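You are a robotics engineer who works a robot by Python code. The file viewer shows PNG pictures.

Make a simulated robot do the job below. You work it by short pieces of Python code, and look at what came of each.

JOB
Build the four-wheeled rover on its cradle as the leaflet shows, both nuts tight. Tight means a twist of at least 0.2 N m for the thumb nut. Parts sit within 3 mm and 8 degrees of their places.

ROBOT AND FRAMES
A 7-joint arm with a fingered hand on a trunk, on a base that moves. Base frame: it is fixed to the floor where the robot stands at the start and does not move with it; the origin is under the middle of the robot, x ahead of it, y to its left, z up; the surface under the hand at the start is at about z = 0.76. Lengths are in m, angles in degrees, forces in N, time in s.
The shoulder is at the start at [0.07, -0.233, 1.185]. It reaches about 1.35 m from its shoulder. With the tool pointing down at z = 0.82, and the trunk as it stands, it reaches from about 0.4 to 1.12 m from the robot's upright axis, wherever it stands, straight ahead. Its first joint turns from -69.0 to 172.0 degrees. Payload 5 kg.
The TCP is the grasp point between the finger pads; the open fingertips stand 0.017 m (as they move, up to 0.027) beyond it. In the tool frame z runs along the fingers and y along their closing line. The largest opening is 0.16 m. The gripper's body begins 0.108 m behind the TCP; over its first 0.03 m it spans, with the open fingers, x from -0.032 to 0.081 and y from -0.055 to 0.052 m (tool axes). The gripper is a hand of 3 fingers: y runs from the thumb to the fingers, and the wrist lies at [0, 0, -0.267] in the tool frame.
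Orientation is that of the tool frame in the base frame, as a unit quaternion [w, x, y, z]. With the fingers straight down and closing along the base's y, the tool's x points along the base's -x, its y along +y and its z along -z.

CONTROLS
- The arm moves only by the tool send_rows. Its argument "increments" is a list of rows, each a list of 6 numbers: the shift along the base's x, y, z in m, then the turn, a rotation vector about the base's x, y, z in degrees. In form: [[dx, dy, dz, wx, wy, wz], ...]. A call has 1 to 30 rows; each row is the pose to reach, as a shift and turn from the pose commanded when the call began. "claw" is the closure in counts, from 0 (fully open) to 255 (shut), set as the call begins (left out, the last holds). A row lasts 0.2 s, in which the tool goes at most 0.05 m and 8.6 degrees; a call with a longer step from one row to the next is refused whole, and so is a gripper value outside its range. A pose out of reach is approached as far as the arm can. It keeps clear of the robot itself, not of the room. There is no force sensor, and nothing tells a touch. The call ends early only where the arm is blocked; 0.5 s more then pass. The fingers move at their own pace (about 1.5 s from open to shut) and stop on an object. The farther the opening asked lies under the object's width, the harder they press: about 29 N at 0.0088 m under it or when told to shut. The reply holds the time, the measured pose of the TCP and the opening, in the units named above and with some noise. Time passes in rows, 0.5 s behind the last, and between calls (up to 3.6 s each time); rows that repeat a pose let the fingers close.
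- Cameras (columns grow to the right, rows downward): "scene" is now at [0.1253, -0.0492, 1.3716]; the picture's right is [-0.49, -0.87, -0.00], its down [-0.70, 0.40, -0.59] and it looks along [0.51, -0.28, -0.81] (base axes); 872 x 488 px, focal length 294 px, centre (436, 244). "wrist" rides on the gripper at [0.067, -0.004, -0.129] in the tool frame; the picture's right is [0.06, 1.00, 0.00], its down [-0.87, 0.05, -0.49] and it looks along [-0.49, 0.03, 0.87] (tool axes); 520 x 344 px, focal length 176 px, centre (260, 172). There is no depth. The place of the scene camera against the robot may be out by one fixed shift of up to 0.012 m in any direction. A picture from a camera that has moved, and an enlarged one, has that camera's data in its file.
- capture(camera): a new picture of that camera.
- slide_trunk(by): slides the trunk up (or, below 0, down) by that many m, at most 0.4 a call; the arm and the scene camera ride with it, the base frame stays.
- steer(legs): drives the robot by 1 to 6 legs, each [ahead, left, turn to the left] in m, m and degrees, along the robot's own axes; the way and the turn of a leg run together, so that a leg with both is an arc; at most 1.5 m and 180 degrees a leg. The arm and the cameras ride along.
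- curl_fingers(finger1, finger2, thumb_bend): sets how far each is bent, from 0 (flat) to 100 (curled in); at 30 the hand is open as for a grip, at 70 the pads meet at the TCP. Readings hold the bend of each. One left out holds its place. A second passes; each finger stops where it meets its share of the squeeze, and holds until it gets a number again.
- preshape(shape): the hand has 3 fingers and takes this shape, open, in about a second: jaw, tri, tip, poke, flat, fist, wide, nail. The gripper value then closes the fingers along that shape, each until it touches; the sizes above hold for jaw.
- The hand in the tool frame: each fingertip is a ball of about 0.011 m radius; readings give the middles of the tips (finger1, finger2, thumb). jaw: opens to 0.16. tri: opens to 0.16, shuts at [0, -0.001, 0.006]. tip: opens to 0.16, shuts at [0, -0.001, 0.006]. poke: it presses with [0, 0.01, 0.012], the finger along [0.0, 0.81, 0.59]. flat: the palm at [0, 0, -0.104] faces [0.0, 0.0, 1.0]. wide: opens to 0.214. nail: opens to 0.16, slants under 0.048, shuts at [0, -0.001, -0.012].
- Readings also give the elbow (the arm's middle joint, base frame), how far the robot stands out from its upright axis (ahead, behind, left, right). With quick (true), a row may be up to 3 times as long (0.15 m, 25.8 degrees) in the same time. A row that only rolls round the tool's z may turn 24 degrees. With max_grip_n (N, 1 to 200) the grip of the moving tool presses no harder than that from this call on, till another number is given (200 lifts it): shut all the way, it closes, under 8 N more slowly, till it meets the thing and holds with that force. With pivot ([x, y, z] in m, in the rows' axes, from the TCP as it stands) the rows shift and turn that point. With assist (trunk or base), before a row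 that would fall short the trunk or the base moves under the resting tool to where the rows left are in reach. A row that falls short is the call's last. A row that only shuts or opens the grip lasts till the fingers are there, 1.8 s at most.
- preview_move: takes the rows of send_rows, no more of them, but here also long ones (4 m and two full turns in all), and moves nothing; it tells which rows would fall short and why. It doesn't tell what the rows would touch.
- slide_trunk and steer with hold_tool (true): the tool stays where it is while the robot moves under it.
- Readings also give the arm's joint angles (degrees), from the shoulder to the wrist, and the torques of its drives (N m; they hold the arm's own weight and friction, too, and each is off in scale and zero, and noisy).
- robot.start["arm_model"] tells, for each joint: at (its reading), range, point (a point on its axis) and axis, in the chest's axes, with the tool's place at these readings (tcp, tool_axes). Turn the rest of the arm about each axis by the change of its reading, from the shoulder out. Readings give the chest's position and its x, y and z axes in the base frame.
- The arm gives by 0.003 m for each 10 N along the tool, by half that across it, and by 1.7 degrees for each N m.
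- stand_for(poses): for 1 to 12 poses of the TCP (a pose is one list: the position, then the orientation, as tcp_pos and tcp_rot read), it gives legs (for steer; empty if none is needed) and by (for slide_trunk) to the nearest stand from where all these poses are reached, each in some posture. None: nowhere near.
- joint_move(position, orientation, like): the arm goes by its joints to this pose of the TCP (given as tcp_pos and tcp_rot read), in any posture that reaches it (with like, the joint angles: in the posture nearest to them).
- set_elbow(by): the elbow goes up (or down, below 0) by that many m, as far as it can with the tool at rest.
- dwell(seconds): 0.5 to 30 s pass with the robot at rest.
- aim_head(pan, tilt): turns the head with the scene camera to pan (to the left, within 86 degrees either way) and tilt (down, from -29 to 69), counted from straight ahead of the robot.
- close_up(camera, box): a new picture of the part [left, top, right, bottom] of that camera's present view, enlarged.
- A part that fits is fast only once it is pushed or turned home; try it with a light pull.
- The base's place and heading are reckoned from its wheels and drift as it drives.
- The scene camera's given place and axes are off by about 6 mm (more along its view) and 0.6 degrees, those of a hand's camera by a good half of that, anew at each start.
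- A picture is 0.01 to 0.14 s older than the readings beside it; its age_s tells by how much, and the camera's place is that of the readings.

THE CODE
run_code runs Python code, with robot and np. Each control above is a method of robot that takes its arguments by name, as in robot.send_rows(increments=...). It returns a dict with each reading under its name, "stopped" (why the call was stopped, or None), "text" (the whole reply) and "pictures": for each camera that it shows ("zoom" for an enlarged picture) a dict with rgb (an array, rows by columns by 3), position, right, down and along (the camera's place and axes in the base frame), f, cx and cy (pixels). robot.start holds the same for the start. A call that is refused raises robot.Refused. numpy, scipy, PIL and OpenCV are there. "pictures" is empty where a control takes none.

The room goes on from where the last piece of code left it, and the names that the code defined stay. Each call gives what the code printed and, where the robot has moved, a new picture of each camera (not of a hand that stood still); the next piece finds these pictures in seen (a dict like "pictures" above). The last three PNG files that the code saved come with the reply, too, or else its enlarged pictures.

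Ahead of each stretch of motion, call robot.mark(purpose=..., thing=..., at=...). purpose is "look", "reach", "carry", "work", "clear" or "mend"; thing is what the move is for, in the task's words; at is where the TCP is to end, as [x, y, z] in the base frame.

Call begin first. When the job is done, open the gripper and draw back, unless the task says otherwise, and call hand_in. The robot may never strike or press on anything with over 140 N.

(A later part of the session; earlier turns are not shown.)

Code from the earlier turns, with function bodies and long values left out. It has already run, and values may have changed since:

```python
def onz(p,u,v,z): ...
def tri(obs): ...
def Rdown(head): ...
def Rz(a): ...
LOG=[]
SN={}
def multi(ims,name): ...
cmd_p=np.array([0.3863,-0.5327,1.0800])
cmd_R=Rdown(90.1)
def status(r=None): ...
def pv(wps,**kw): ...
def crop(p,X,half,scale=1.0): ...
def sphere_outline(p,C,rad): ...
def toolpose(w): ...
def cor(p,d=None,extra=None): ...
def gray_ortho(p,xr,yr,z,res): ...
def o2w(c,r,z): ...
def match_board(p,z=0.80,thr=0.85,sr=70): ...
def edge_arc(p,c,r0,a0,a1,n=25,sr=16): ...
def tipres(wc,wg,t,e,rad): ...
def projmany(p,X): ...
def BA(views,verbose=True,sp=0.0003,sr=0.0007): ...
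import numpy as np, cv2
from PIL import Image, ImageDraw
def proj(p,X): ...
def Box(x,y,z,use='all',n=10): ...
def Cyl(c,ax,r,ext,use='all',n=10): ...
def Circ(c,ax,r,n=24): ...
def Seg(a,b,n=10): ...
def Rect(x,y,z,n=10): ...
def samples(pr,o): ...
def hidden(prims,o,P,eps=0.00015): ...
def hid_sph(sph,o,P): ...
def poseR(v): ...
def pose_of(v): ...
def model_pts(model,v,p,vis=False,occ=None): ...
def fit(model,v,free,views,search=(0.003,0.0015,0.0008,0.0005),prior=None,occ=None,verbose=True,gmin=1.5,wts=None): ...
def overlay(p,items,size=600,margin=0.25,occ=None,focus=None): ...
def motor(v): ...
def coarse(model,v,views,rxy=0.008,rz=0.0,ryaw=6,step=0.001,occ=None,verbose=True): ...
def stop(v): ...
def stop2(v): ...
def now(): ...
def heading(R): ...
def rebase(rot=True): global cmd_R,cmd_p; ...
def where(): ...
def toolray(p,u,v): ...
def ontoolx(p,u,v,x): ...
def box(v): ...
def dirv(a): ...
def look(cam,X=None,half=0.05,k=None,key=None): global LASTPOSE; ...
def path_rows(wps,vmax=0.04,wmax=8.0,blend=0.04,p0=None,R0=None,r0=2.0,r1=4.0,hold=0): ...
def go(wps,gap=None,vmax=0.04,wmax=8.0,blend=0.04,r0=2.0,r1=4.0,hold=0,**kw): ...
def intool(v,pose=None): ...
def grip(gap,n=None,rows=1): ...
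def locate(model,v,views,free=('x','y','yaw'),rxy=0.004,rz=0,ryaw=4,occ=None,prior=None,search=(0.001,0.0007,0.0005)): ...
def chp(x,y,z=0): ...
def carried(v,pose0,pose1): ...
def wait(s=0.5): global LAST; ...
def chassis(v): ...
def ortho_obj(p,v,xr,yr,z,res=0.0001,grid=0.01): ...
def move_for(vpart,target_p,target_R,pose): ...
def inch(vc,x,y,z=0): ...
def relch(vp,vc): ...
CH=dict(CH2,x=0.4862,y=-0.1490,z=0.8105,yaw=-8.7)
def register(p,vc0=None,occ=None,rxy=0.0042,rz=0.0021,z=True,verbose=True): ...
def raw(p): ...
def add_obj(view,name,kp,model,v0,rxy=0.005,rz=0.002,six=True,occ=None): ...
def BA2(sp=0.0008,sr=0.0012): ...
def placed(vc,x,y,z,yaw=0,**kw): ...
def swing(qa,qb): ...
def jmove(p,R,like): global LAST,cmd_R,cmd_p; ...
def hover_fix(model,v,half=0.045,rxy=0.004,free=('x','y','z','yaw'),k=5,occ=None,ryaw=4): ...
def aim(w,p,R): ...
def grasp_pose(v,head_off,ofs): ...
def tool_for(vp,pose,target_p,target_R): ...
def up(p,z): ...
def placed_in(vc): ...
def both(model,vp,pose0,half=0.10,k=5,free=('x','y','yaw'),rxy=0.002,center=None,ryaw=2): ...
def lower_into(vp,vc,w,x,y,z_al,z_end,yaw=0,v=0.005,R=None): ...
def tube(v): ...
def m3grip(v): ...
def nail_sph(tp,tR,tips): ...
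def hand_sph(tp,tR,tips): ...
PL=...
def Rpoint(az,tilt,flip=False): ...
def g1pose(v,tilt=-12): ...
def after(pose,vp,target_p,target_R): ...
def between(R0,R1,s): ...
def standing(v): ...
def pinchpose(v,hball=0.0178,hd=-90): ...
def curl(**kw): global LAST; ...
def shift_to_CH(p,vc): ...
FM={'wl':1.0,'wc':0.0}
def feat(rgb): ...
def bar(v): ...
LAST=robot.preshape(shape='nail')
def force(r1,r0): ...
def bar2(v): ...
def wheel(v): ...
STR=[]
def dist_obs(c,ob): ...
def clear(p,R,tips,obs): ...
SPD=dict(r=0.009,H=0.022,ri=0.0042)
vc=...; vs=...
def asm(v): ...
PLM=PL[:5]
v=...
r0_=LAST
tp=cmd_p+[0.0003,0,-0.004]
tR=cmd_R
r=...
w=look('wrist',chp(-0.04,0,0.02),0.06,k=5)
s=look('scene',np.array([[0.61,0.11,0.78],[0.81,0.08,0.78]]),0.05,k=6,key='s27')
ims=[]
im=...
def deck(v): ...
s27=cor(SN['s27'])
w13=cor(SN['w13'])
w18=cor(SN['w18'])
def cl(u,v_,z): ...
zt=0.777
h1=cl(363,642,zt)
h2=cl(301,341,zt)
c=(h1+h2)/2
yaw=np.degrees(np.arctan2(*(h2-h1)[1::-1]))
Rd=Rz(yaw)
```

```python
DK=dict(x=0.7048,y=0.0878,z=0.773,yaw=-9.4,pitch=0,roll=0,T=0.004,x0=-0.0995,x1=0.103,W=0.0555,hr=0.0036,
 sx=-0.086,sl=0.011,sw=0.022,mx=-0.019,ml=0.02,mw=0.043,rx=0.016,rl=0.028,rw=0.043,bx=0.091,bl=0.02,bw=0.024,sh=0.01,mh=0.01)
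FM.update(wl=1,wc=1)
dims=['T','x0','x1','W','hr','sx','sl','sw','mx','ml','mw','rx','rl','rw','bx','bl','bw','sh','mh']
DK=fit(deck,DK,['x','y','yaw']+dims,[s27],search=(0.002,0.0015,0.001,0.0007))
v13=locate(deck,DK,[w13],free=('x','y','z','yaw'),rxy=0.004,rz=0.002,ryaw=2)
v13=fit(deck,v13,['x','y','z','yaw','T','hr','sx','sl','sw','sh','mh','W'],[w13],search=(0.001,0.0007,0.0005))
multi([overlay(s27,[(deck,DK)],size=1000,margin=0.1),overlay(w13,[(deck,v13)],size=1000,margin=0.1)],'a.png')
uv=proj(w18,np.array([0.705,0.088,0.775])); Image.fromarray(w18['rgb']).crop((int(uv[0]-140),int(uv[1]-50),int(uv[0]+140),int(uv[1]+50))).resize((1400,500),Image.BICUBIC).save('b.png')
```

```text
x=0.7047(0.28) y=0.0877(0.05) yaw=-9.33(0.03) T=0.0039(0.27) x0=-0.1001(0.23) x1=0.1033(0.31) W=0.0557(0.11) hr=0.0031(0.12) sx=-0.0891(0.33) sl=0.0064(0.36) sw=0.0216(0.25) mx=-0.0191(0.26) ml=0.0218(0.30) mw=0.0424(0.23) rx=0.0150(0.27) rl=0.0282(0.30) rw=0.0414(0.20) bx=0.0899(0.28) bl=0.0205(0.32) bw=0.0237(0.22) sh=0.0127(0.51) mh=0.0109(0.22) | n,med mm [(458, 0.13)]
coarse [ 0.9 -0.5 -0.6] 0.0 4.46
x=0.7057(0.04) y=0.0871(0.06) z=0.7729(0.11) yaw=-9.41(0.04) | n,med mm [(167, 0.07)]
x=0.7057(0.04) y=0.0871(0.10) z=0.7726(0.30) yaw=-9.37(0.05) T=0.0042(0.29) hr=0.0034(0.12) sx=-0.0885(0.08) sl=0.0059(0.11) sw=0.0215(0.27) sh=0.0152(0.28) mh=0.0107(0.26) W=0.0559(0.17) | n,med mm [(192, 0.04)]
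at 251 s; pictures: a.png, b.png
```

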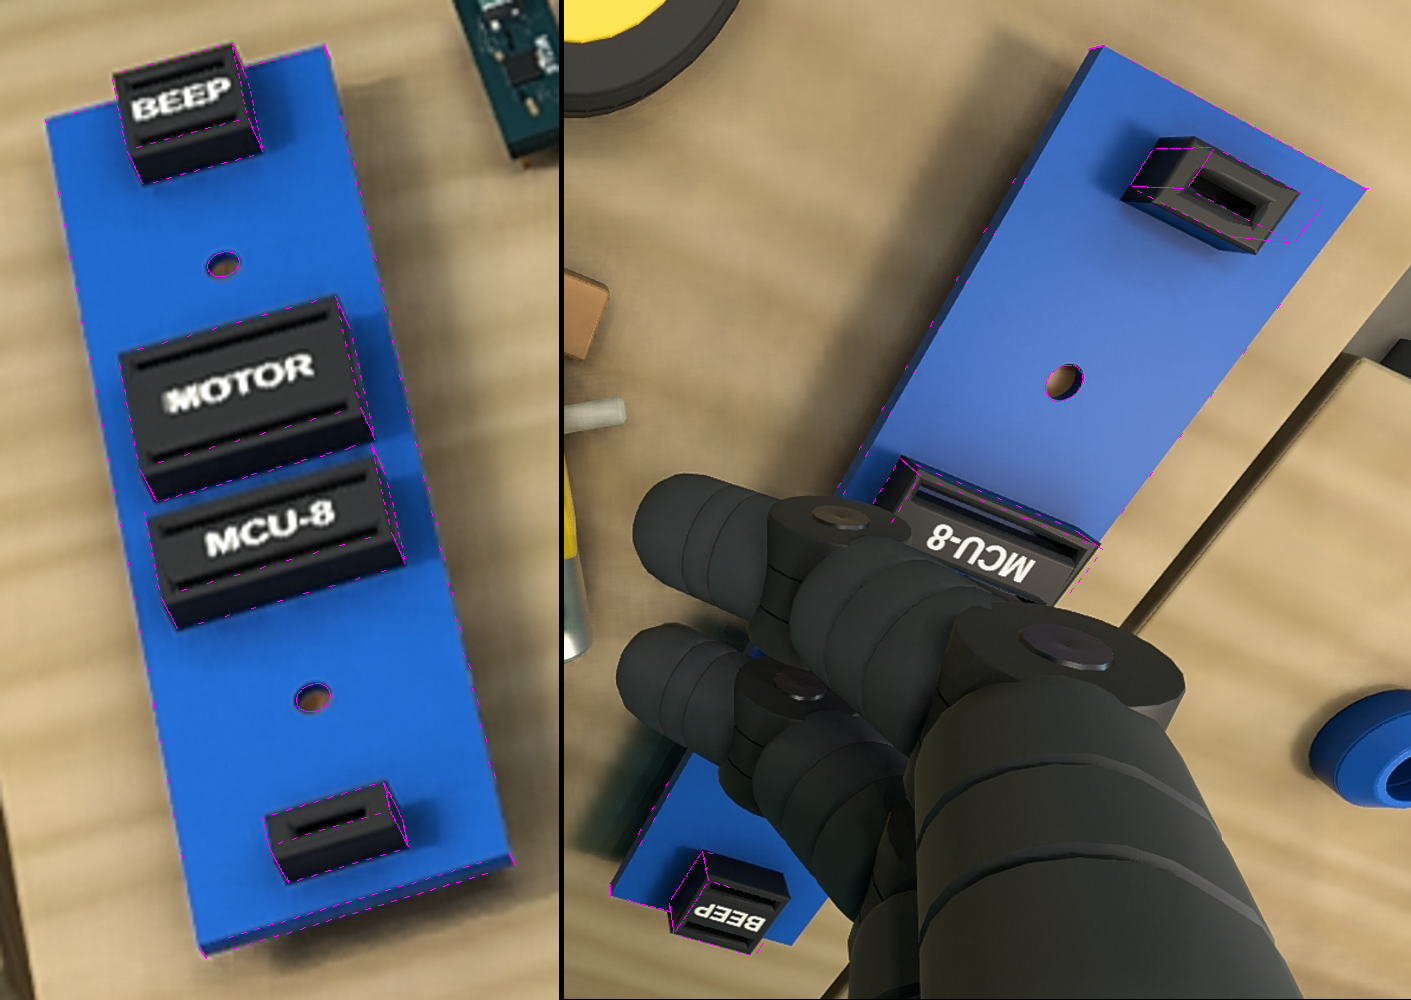

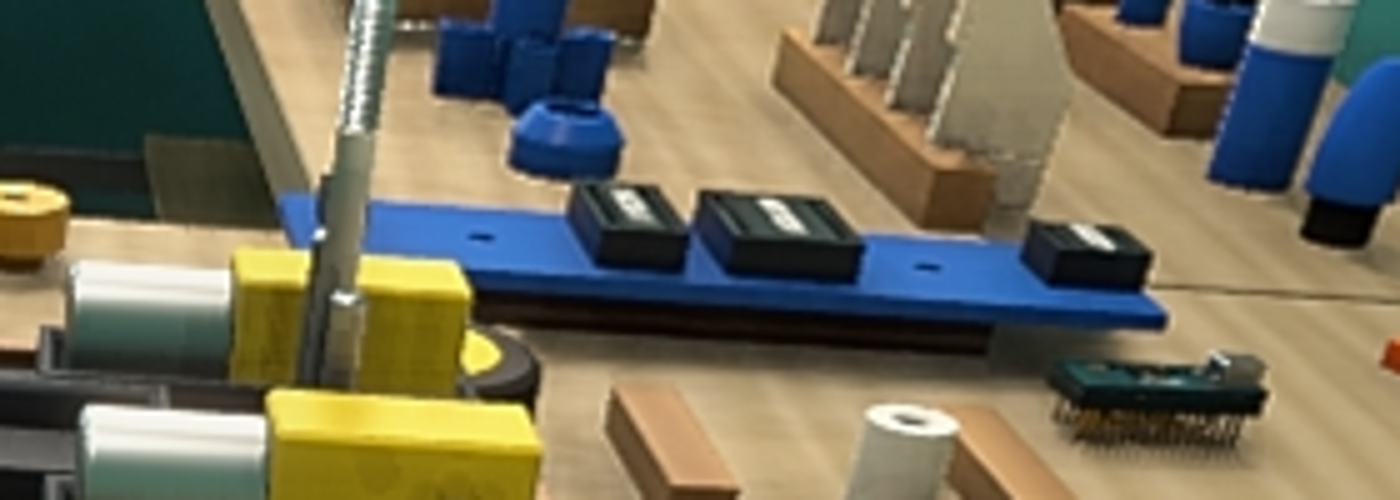

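```python
DK.update(x=0.7055,y=0.0873,z=0.7727,yaw=-9.37,T=0.004,W=0.056,hr=0.0034,sx=-0.0868,sl=0.011,sw=0.0222,sh=0.0107,mh=0.0107)
robot.mark(purpose='clear',thing='second spacer',at=[float(x) for x in up(cmd_p,0.89)])
r=grip(0.029)
R=Rdown(DK['yaw']+90); p=pose_of(DK)[0]+Rz(DK['yaw'])@np.array([0.003,0,0.002+0.006])
robot.mark(purpose='reach',thing='deck',at=[float(x) for x in p])
wps=[(up(cmd_p,0.90),cmd_R,0.025),(np.array([0.64,0.04,0.885]),between(cmd_R,R,0.95)),(up(p,0.84),R)]
rr=pv(wps)
if 'every row' in rr['text']:
    r=go(wps,vmax=0.045,blend=0.025)
    LAST=robot.preshape(shape='jaw'); LOG.append(LAST); status()
    w=look('wrist',np.array([[0.61,0.10,0.777],[0.81,0.07,0.777]]),0.04,k=6,key='w28')
    FM.update(wl=1,wc=1)
    vd=locate(deck,DK,[w],free=('x','y','z','yaw'),rxy=0.003,rz=0.002,ryaw=2)
    vd2=fit(deck,vd,['x','y','z','yaw']+dims,[w],search=(0.001,0.0007,0.0005))
    overlay(w,[(deck,vd2)],size=1500,margin=0.1).save('a.png')
```

```text
t 252.3 tcp [0.432, -0.1405, 0.8355] err mm [ 0.5  1.  -1.1] deg [ 0.04 -0.11 -0.06] gap 0.0275 [68.0, 68.0, 53.0] [[0.0147, 0.0253, -0.0125], [-0.0151, 0.0251, -0.0111], [0.0001, -0.0258, -0.0131]]
   q [88.9, 51.3, -116.3, 130.2, -68.9, -18.1, 142.7] tq [36.88, 1.01, 11.45, 7.87, 0.17, -0.27, -0.17] chest [-0.0738, 0.114, 1.376]
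15 every row is in reach
t 255.7 tcp [0.709, 0.0864, 0.8399] err mm [ 0.5 -0.4 -0.1] deg [-0.21  0.25  0.19] gap 0.028 [68.0, 68.0, 53.0] [[0.0147, 0.0253, -0.0125], [-0.0151, 0.0251, -0.0111], [0.0001, -0.0258, -0.0131]]
   q [91.8, 18.7, -114.5, 89.7, -66.4, 1.6, 80.1] tq [56.42, 0.38, 15.09, 2.41, 0.21, -0.32, -0.07] chest [-0.0711, 0.1167, 1.3728]
t 256.6 tcp [0.7097, 0.0878, 0.8391] err mm [ 1.2  1.  -0.9] deg [-0.1   0.12  0.19] gap 0.1537 [31.0, 30.0, 32.0] [[0.0152, 0.0893, 0.0068], [-0.0158, 0.0896, 0.0067], [0.0004, -0.0898, 0.005]]
   q [91.8, 18.7, -114.4, 89.7, -66.3, 1.5, 80.2] tq [56.15, 0.31, 14.65, 2.41, 0.1, -0.25, -0.12] chest [-0.0709, 0.1164, 1.3728]
coarse [ 1.9 -0.2  0.8] 0.0 5.01
x=0.7072(0.03) y=0.0871(0.03) z=0.7732(0.11) yaw=-9.48(0.03) | n,med mm [(294, 0.1)]
x=0.7070(0.00) y=0.0871(0.00) z=1.2715(0.00) yaw=-9.47(0.00) T=-0.4945(0.00) x0=-0.0999(0.00) x1=0.1039(0.00) W=0.0561(0.00) hr=0.0034(0.00) sx=-0.0863(0.00) sl=0.0107(0.00) sw=0.0213(0.00) mx=-0.0195(0.00) ml=0.0220(0.00) mw=0.0423(0.00) rx=0.0153(0.00) rl=0.0292(0.00) rw=0.0415(0.00) bx=0.0897(0.00) bl=0.0201(0.00) bw=0.0237(0.00) sh=0.0142(0.00) mh=0.0118(0.00) | n,med mm []
at 257 s; pictures: scene, wrist, a.png
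```

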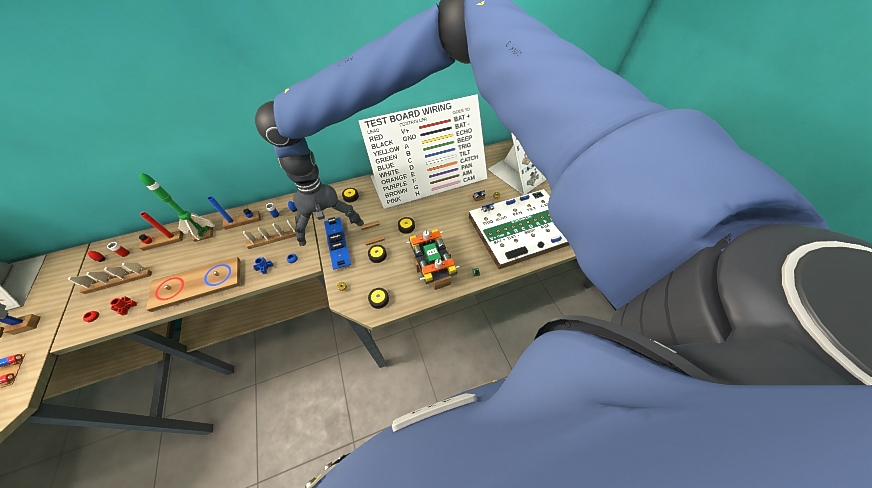

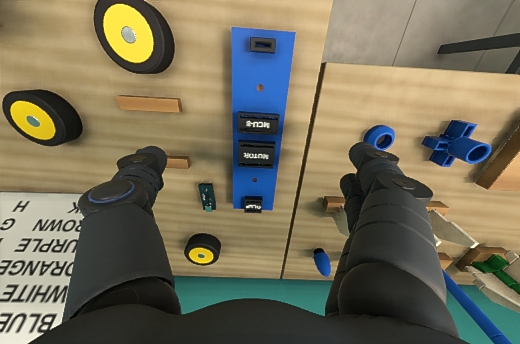

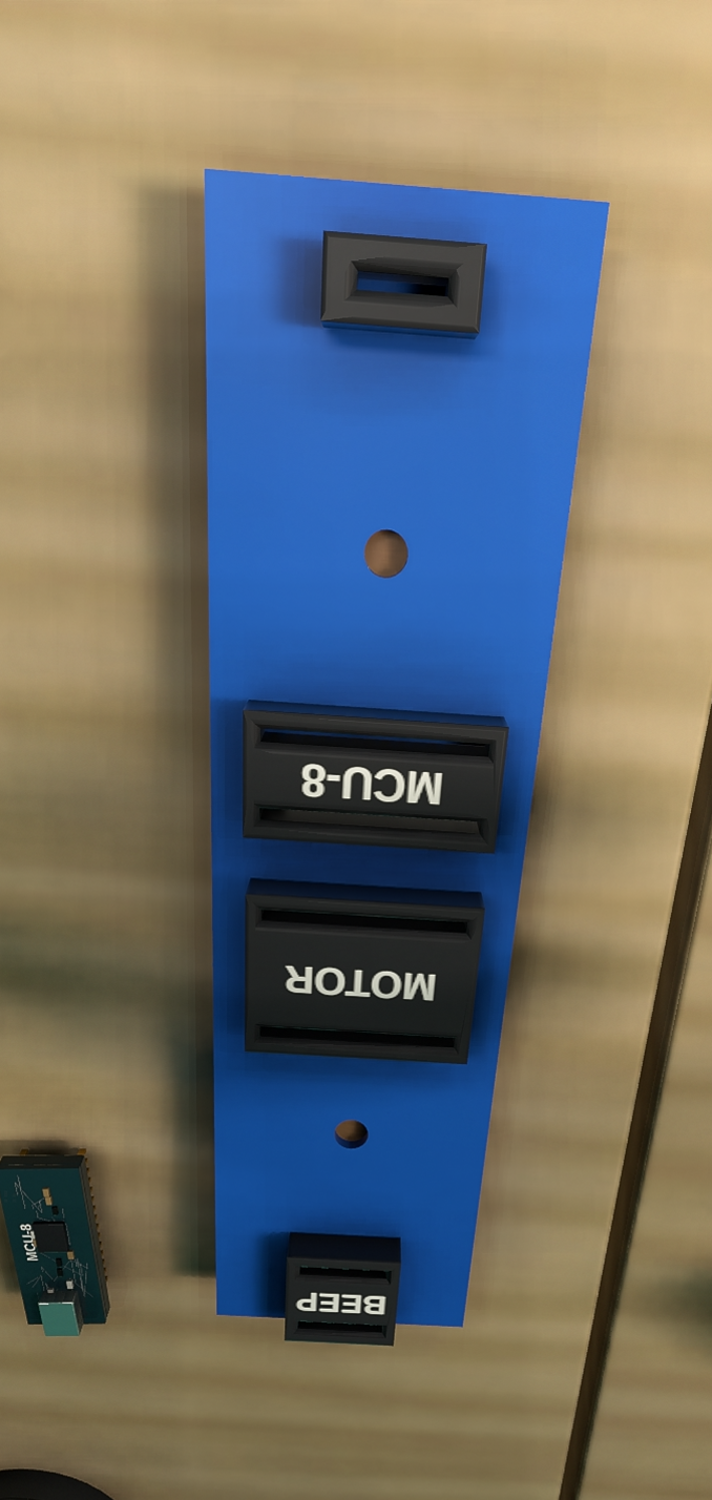

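```python
d2=[d for d in dims if d not in ('T',)]
vd=fit(deck,vd,['x','y','z','yaw']+d2,[w],search=(0.001,0.0007,0.0005),prior=dict(z=0.001,sh=0.001,mh=0.001))
overlay(w,[(deck,vd)],size=1400,margin=0.1).save('a.png')
DK=dict(vd)
R=Rdown(vd['yaw']+90); p=pose_of(vd)[0]+Rz(vd['yaw'])@np.array([0.003,0.0005,0.002+0.0052])
tp,tR=aim(w,p,R); print(tp-cmd_p, tp)
print(clear(p,R,[[0.015,0.048,0.007],[-0.015,0.048,0.007],[0,-0.049,0.006]],[('box',v) for v in STR]))
```

```text
x=0.7070(0.10) y=0.0871(0.03) z=0.7730(0.29) yaw=-9.47(0.02) x0=-0.0999(0.14) x1=0.1038(0.25) W=0.0561(0.12) hr=0.0034(0.05) sx=-0.0865(0.15) sl=0.0112(0.17) sw=0.0217(0.16) mx=-0.0194(0.37) ml=0.0223(0.73) mw=0.0424(0.15) rx=0.0153(0.15) rl=0.0296(0.21) rw=0.0415(0.15) bx=0.0901(0.28) bl=0.0205(0.26) bw=0.0237(0.13) sh=0.0107(0.97) mh=0.0112(0.28) | n,med mm [(324, 0.05)]
[ 0.0004 -0.0005 -0.06  ] [0.7088 0.0863 0.78  ]
[np.float64(33.7), np.float64(33.2)]
at 257 s; pictures: a.png
```

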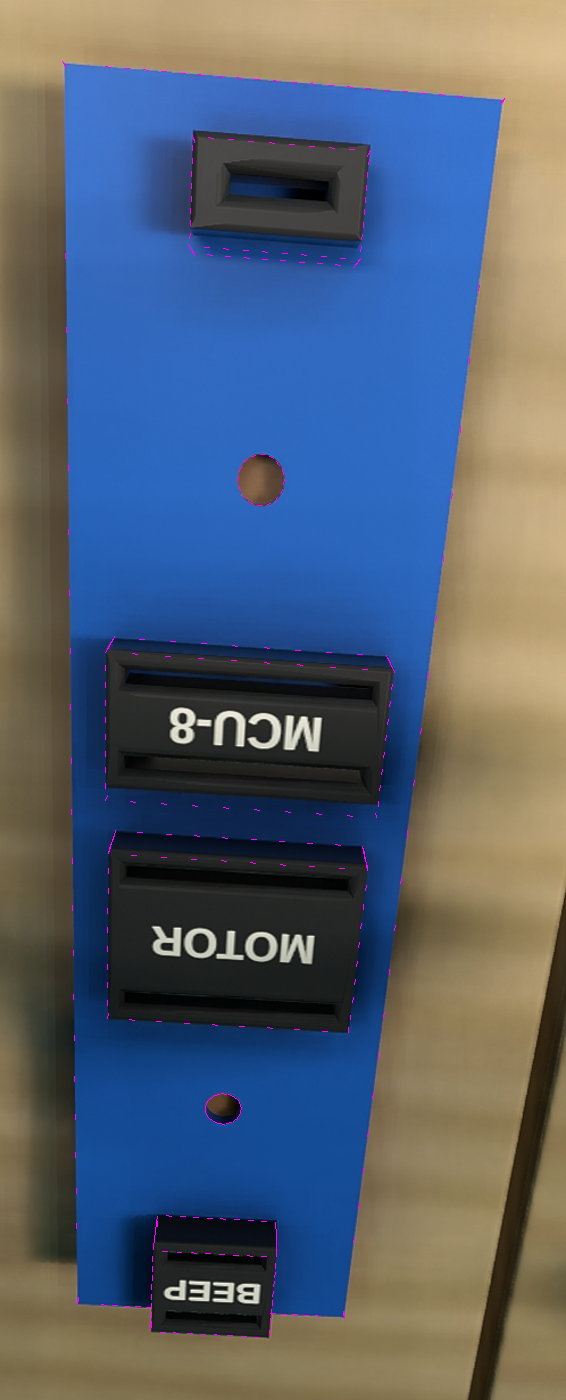

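```python
vd.update(sl=0.0097,sx=-0.0873,ml=0.0198,mx=-0.0206)
vd=fit(deck,vd,['sx','sl','sw','mx','ml','mw','sh'],[w],search=(0.0005,0.0004),prior=dict(sh=0.001)); DK=dict(vd)
r0_=LAST
r=go([(tp+[0,0,0.0005],tR)],gap=0.072,vmax=0.013,r0=1.5,r1=3)
print(force(r,r0_))
r=grip(0.0,12)
w=look('wrist',np.array([[0.63,0.10,0.777],[0.81,0.07,0.777]]),0.04,k=4)
vd=locate(deck,vd,[w],free=('x','y','z','yaw','pitch','roll'),rxy=0.003,rz=0.001,ryaw=2)
print(intool(vd,w['tool'])[0]*1000)
overlay(w,[(deck,vd)],size=1000,margin=0.2).save('a.png')
```

```text
sx=-0.0876(0.11) sl=0.0093(0.12) sw=0.0218(0.14) mx=-0.0204(0.07) ml=0.0202(0.13) mw=0.0425(0.12) sh=0.0096(1.05) | n,med mm [(346, 0.04)]
t 258.6 tcp [0.709, 0.0866, 0.7795] err mm [ 0.2  0.3 -1. ] deg [ 0.21 -0.02 -0.14] gap 0.0738 [52.0, 52.0, 51.0] [[0.0145, 0.046, 0.0062], [-0.0146, 0.0454, 0.0066], [0.0008, -0.0498, 0.0054]]
   q [87.5, 17.8, -116.1, 86.3, -62.9, -0.8, 78.5] tq [56.47, 0.88, 14.14, 3.19, 0.16, -0.3, -0.17] chest [-0.073, 0.1158, 1.3766]
[ 0.56  0.07  0.25 -0.06  0.19 -0.05]
t 260.1 tcp [0.7092, 0.0867, 0.7794] err mm [ 0.4  0.4 -1.1] deg [ 0.21 -0.02 -0.14] gap 0.0511 [57.0, 57.0, 57.0] [[0.0151, 0.0361, 0.0056], [-0.0151, 0.0361, 0.006], [0.0005, -0.0374, 0.0054]]
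   q [87.5, 17.8, -116.1, 86.3, -62.9, -0.8, 78.5] tq [56.67, -0.16, 14.7, 2.84, 0.05, -0.24, -0.14] chest [-0.0728, 0.1158, 1.3766]
coarse [-2.3 -0.2 -1. ] 0.0 5.13
x=0.7049(0.03) y=0.0865(0.04) z=0.7715(0.09) yaw=-9.45(0.02) pitch=0.21(0.08) roll=-0.59(0.22) | n,med mm [(330, 0.09)]
[ 2.1889 -0.6609  7.4521]
at 260 s; pictures: scene, wrist, a.png
```

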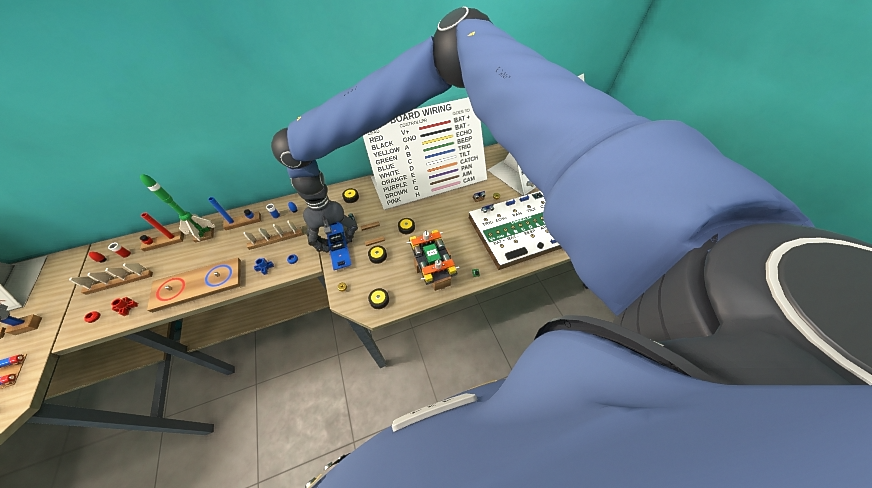

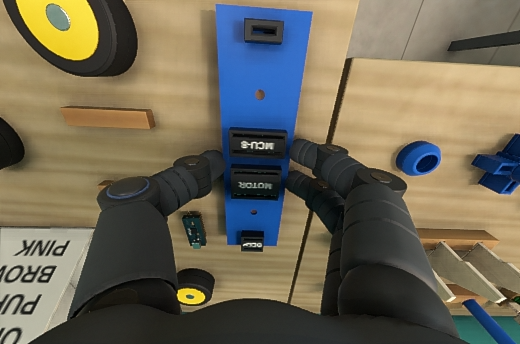

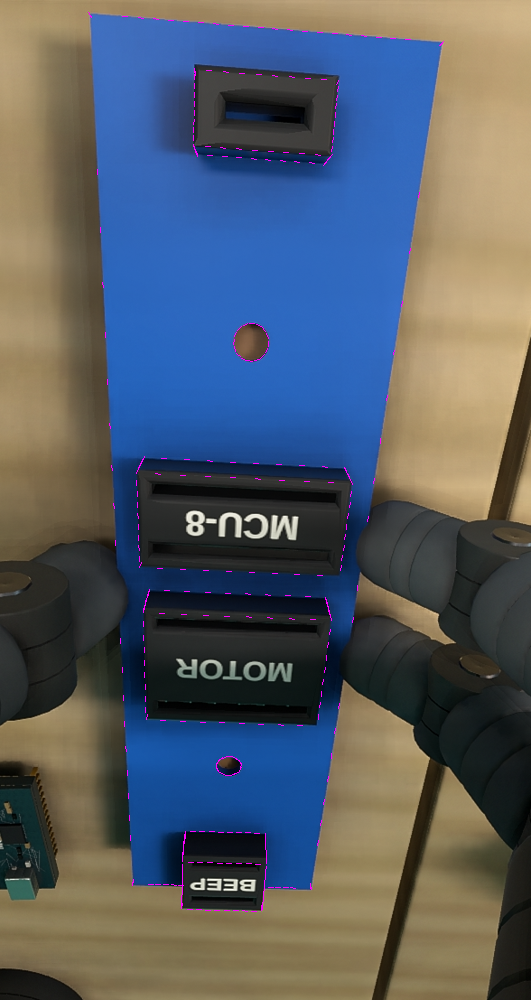

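```python
pose0=w['tool']
robot.mark(purpose='carry',thing='deck',at=[float(x) for x in chp(0,0,0.05)])
tp,tR=move_for(vd,chp(0,0,0.069)+[0.0008,0.0005,0],Rz(-9.2),pose0)
wps=[(up(cmd_p,0.80),cmd_R,0.012),(np.array([0.69,0.065,0.885]),tR,0.03),(up(tp+[0.03,0.03,0],tp[2]+0.014),tR),(tp,tR)]
r=go(wps,vmax=0.035,r0=1,r1=5,blend=0.025)
FM.update(wl=1,wc=0.7)
w=look('wrist',np.array([chp(-0.05,0,0.07),chp(0.06,0,0.05)]),0.065,k=6,key='w29')
vd=locate(deck,carried(vd,pose0,w['tool']),[w],free=('x','y','z','yaw','pitch','roll'),rxy=0.002,rz=0.001,ryaw=2)
print(intool(vd,w['tool'])[0]*1000)
oc=[(deck,vd)]+PLM+PL[7:]
vc=dict(CH,bz=0.0142)
vc=coarse(asm,vc,[w],rxy=0.0035,rz=0.0021,ryaw=0,step=0.0007,occ=oc)
vc=fit(asm,vc,['x','y','z','yaw'],[w],search=(0.0007,0.0005,0.0004),occ=oc)
print(relch(vd,vc))
overlay(w,[(deck,vd),(asm,vc)],size=1400,occ=PLM,margin=0.1).save('a.png')
s=look('scene',chp(0,0,0.04),0.11,k=6,key='s29')
Image.fromarray(s['rgb']).resize((s['rgb'].shape[1]*2,s['rgb'].shape[0]*2),Image.BICUBIC).save('b.png')
```

```text
t 263.7 tcp [0.4909, -0.1493, 0.8887] err mm [ 0.5 -0.3 -0.8] deg [-0.23  0.15  0.08] gap 0.0516 [57.0, 57.0, 57.0] [[0.0151, 0.0361, 0.0056], [-0.0151, 0.0361, 0.006], [0.0004, -0.0371, 0.0044]]
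   q [97.2, 50.6, -118.1, 126.5, -68.6, -9.7, 82.0] tq [39.09, -2.74, 13.46, 4.78, 0.09, -0.19, -0.11] chest [-0.0743, 0.1129, 1.3777]
coarse [ 0.1  0.1 -0.3] 0.0 5.38
x=0.4889(0.03) y=-0.1485(0.04) z=0.8820(0.08) yaw=-8.99(0.02) pitch=-0.01(0.07) roll=-0.21(0.20) | n,med mm [(340, 0.11)]
[ 2.1207 -0.6389  7.5057]
coarse [0.7 0.  0.7] 0 4.12
x=0.4864(0.04) y=-0.1489(0.07) z=0.8123(0.20) yaw=-9.35(0.05) | n,med mm [(72, 0.02)]
(array([ 2.46,  0.73, 69.7 ]), array([ 0.36, -0.01, -0.21]))
at 264 s; pictures: scene, wrist, a.png, b.png
```

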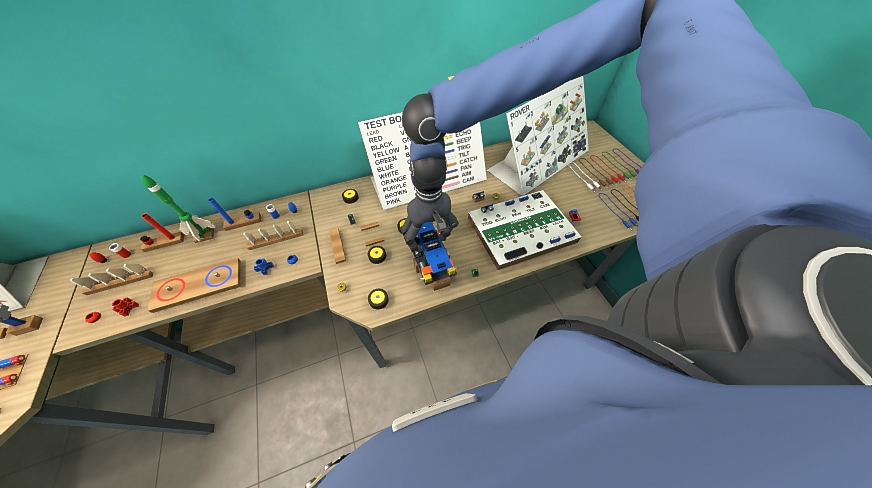

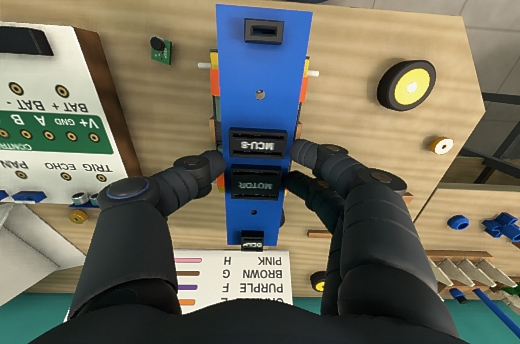

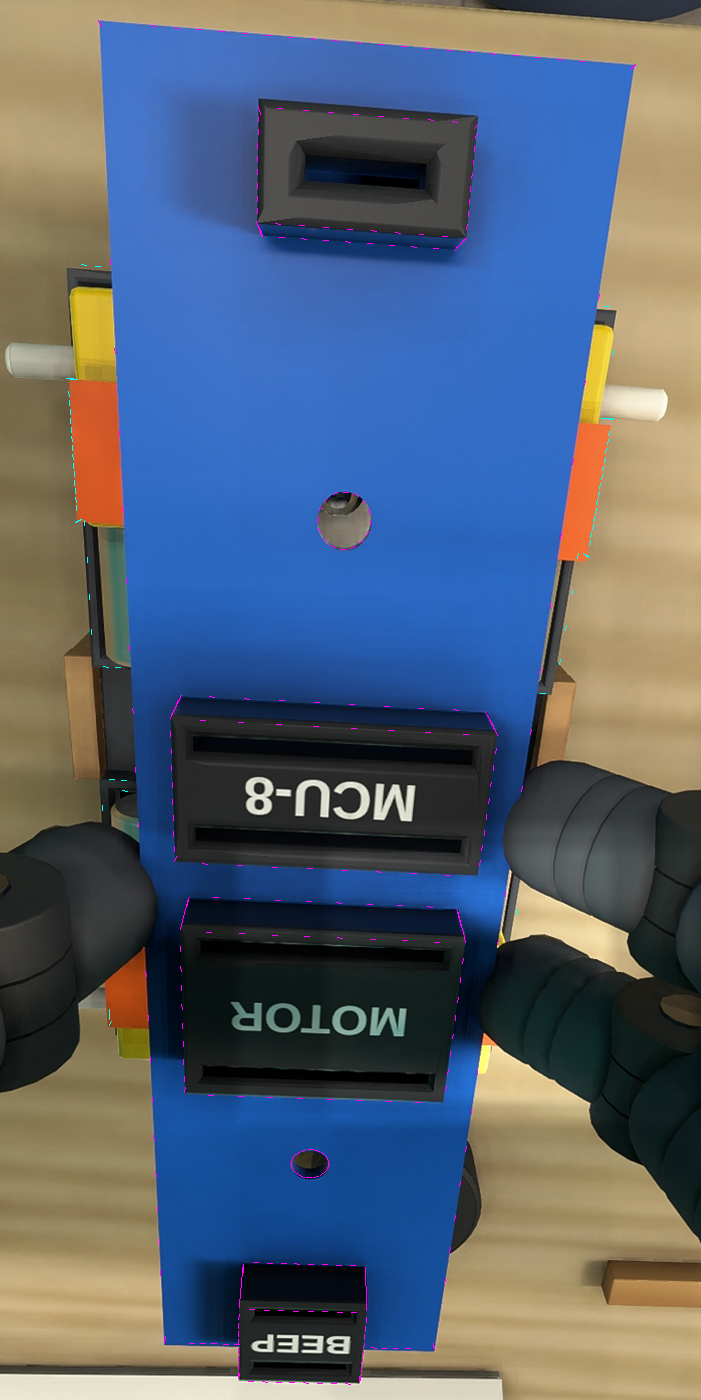

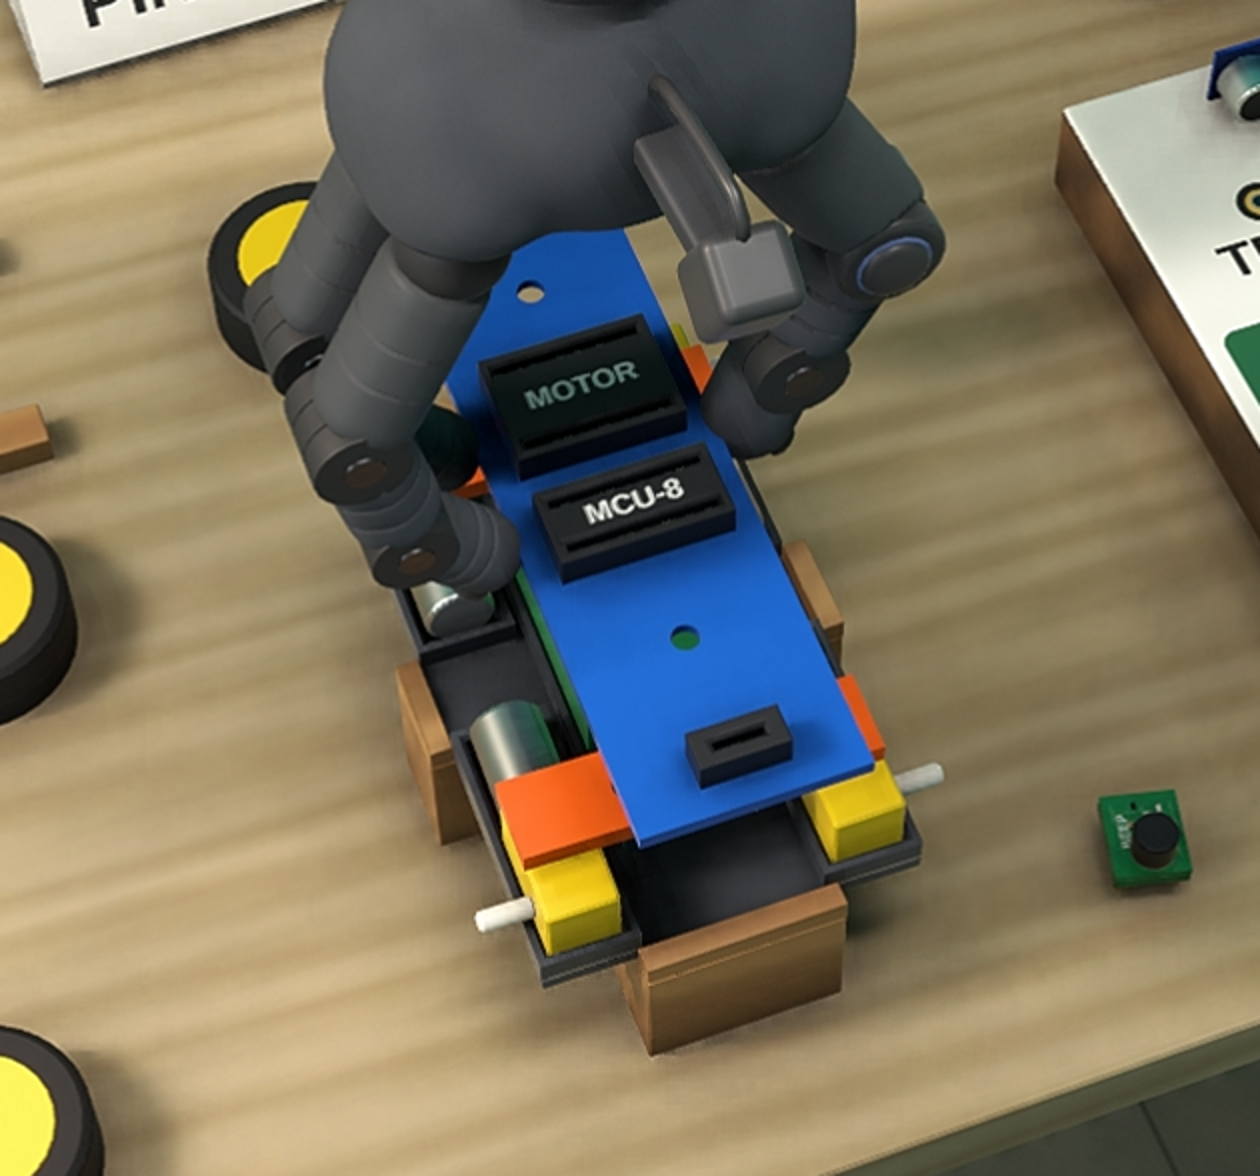

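```python
sd=locate(deck,vd,[s],free=('x','y','yaw'),rxy=0.003,ryaw=2)
oc=[(deck,sd)]+PLM+PL[7:]
sc=coarse(asm,vc,[s],rxy=0.003,rz=0,ryaw=0,step=0.0007,occ=oc); sc=fit(asm,sc,['x','y','yaw'],[s],search=(0.001,0.0007,0.0005),occ=oc)
print(relch(sd,sc))
q=crop(w,inch(vd,-0.054,0,0.004),(50,50),8)
im=Image.fromarray(q['rgb']); d=ImageDraw.Draw(im)
for rr_,z in ((0.002,0.060),(0.003,0.059),(0.0042,0.0425)):
    uv=proj(q,np.array([inch(vc,-0.054+rr_*np.cos(a),rr_*np.sin(a),z) for a in np.linspace(0,6.29,40)])); d.line([tuple(x) for x in uv],fill=(255,0,255))
multi([im,overlay(s,[(deck,sd),(asm,sc)],size=800,occ=PLM)],'a.png')
```

```text
coarse [-0.9  0.5  0. ] 0.0 4.68
x=0.4880(0.06) y=-0.1479(0.06) yaw=-8.97(0.05) | n,med mm [(314, 0.23)]
coarse [ 0.5 -0.2  0. ] 0 4.04
x=0.4867(0.13) y=-0.1490(0.08) yaw=-9.48(0.09) | n,med mm [(138, 0.13)]
(array([ 1.06,  1.29, 69.7 ]), array([ 0.51, -0.01, -0.21]))
at 264 s; pictures: a.png
```

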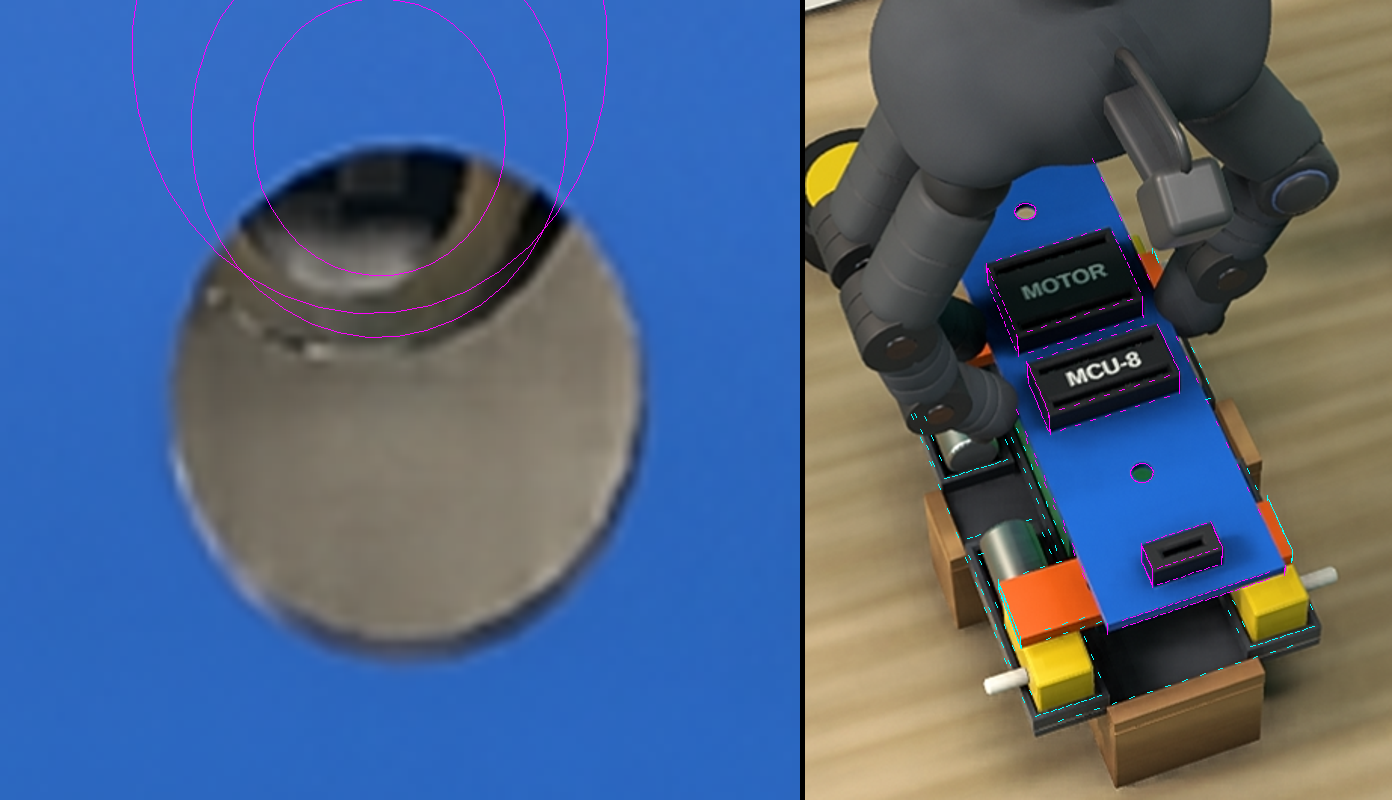

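```python
r0_=LAST; pose0=w['tool']
tp,tR=move_for(vd,inch(vc,0.00035,-0.0004,0.064),Rz(vc['yaw']),w['tool'])
print(tp-cmd_p)
r=go([(tp,tR,0.004),(tp+[0,0,-0.010],tR,0.003),(tp+[0,0,-0.064+0.0430],tR,0.005)],blend=0.001,wmax=3,r0=1,r1=2)
print(force(r,r0_))
w=look('wrist',np.array([chp(-0.05,0,0.05),chp(0.06,0,0.04)]),0.065,k=6,key='w30')
vd=locate(deck,carried(vd,pose0,w['tool']),[w],free=('x','y','z','yaw','pitch','roll'),rxy=0.002,rz=0.001,ryaw=2)
print(intool(vd,w['tool'])[0]*1000)
oc=[(deck,vd)]+PLM+PL[7:]
vc=coarse(asm,vc,[w],rxy=0.0028,rz=0.0021,ryaw=0,step=0.0007,occ=oc)
vc=fit(asm,vc,['x','y','z','yaw'],[w],search=(0.0007,0.0005,0.0004),occ=oc)
print(relch(vd,vc))
overlay(w,[(deck,vd),(asm,vc)],size=1200,occ=PLM,margin=0.1).save('a.png')
```

```text
[-0.0023 -0.0008 -0.0057]
t 265.6 tcp [0.488, -0.1493, 0.8633] err mm [-0.1  0.5  0.5] deg [ 0.01  0.02 -0.02] gap 0.0516 [57.0, 57.0, 57.0] [[0.0151, 0.0361, 0.0056], [-0.0151, 0.0361, 0.006], [0.0004, -0.0371, 0.0044]]
   q [96.1, 50.5, -119.6, 125.9, -66.4, -11.4, 81.6] tq [39.15, -1.28, 12.43, 6.94, 0.42, -0.09, -0.26] chest [-0.0733, 0.1138, 1.3732]
[ 2.26 -0.86  0.53 -0.11  0.51 -0.14]
coarse [ 0.1  0.1 -0.3] 0.0 4.87
x=0.4854(0.03) y=-0.1491(0.04) z=0.8560(0.07) yaw=-9.19(0.02) pitch=0.53(0.06) roll=0.15(0.20) | n,med mm [(336, 0.09)]
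[ 2.0366 -0.684   7.5025]
coarse [ 0.  -0.7 -1.4] 0 4.29
x=0.4863(0.05) y=-0.1499(0.04) z=0.8111(0.14) yaw=-9.56(0.04) | n,med mm [(94, 0.05)]
(array([-1.06,  0.61, 44.87]), array([0.37, 0.53, 0.15]))
at 266 s; pictures: scene, wrist, a.png
```

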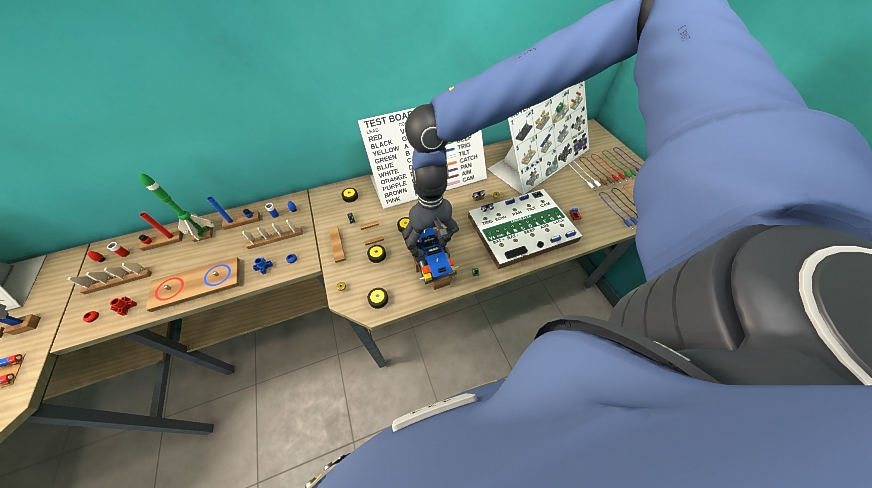

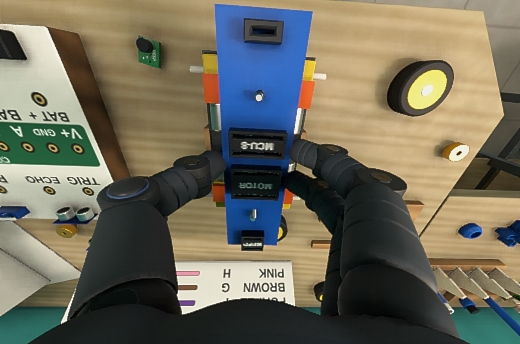

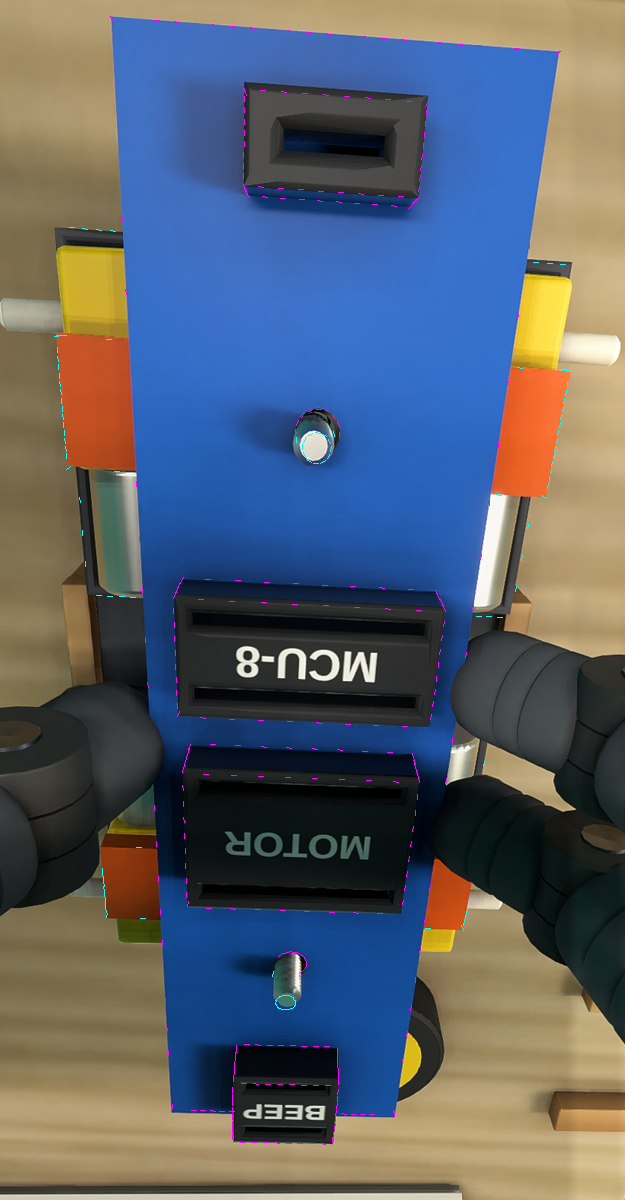

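```python
w31=look('wrist',np.array([0.545,0.128,0.77]),0.03,k=6,key='w31')
s=look('scene',np.array([0.545,0.128,0.77]),0.03,k=6,key='s31')
s2=look('scene',np.array([0.63,-0.51,0.77]),0.03,k=6,key='s32')
w19=cor(SN['w19'])
ims=[]
for q,X in ((w31,[0.545,0.128,0.77]),(s,[0.545,0.128,0.77]),(w18,[0.545,0.128,0.77]),(s2,[0.63,-0.51,0.77]),(w19,[0.63,-0.51,0.77])):
    X=np.array(X); sc_=q['f']/((X-q['position'])@q['along']); h=int(0.03*sc_)
    c=crop(q,X,(h,h),200/h); ims.append(Image.fromarray(c['rgb']))
multi(ims[:3],'a.png'); multi(ims[3:],'b.png')
```

```text
at 266 s; pictures: a.png, b.png
```

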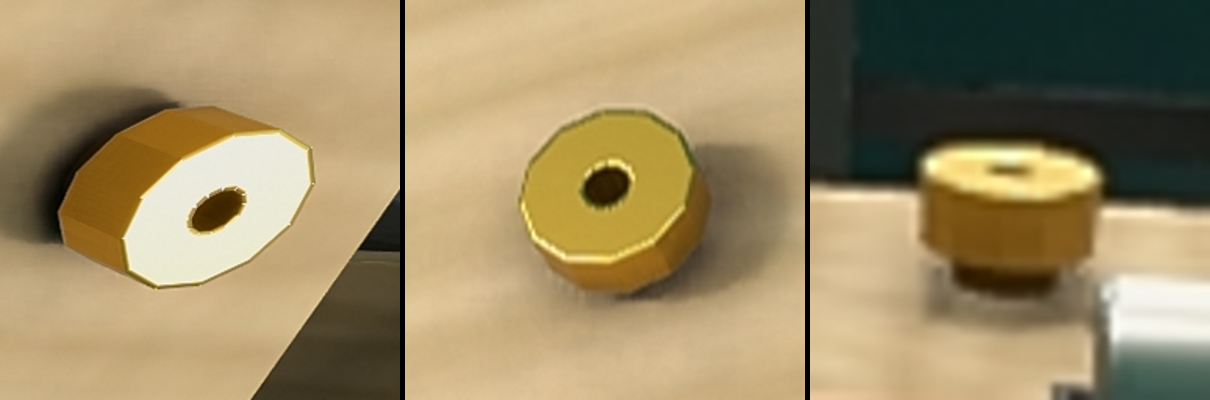

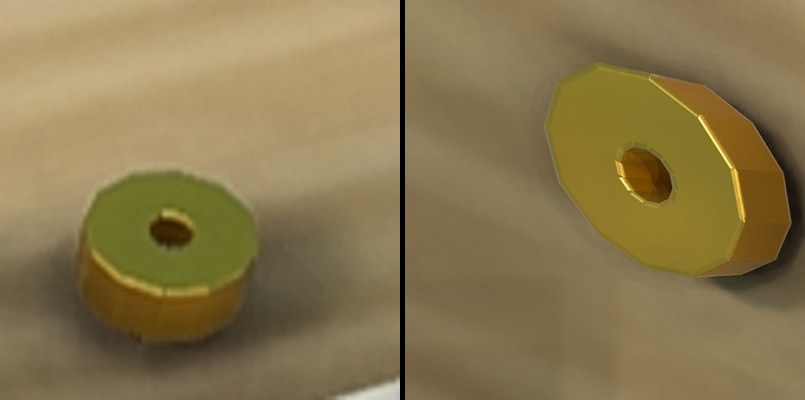

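```python
def nut(v):
    o=[Cyl((0,0,0),2,v['r'],(v['hc'],v['H']-0.0004),n=10),Circ((0,0,v['H']),2,v['ri'],16),Cyl((0,0,0),2,v['rc'],(0,v['hc']),n=5)]
    return o
FM.update(wl=1,wc=1)
s31=cor(SN['s31']); s32=cor(SN['s32'])
N1=dict(x=0.54,y=0.125,z=0.7605,yaw=0,pitch=0,roll=0,r=0.0135,hc=0.005,H=0.017,ri=0.004,rc=0.008)
ims=[]; res={}
for n,q,v0 in (('s31',s31,N1),('w31',w31,N1),('w18',w18,N1),('s32',s32,dict(N1,x=0.63,y=-0.51)),('w19',w19,dict(N1,x=0.63,y=-0.51))):
    q=dict(q,sph=[])
    v=coarse(nut,v0,[q],rxy=0.014,ryaw=0,step=0.001)
    v=fit(nut,v,['x','y','r','hc']+(['H','rc'] if n=='w18' else []),[q],search=(0.002,0.001,0.0007)); res[n]=v
    ims.append(overlay(q,[(nut,v)],size=400,margin=0.4))
multi(ims[:3],'a.png'); multi(ims[3:],'b.png')
for a,b in (('s31','w31'),('s32','w19')):
    P=dict(s31=s31,w31=w31,s32=s32,w19=w19)
    print(tri([(P[k],*proj(P[k],pose_of(res[k])[0]+[0,0,res[k]['H']])) for k in (a,b)]))
```

```text
coarse [3. 2. 0.] 0 3.6
x=0.5435(0.15) y=0.1267(0.10) r=0.0126(0.09) hc=0.0012(0.75) | n,med mm [(64, 0.22)]
coarse [ 3. -3.  0.] 0 3.62
x=0.5430(0.09) y=0.1222(0.12) r=0.0122(0.07) hc=0.0037(0.23) | n,med mm [(73, 0.18)]
coarse [ 3. -2.  0.] 0 5.19
x=0.5435(0.29) y=0.1241(1.35) r=0.0126(0.18) hc=0.0049(0.52) H=0.0147(0.37) rc=0.0076(0.30) | n,med mm [(94, 0.34)]
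coarse [-9. 13.  0.] 0 3.17
x=0.6218(0.19) y=-0.4964(0.19) r=0.0125(0.12) hc=0.0017(0.48) | n,med mm [(63, 0.27)]
coarse [-5. 12.  0.] 0 3.46
x=0.6247(0.07) y=-0.4970(0.13) r=0.0135(0.06) hc=0.0085(0.41) | n,med mm [(67, 0.18)]
(array([0.5454, 0.1269, 0.7738]), array([0.0003, 0.0003]))
(array([ 0.6255, -0.5003,  0.7727]), array([0.0004, 0.0004]))
at 266 s; pictures: a.png, b.png
```

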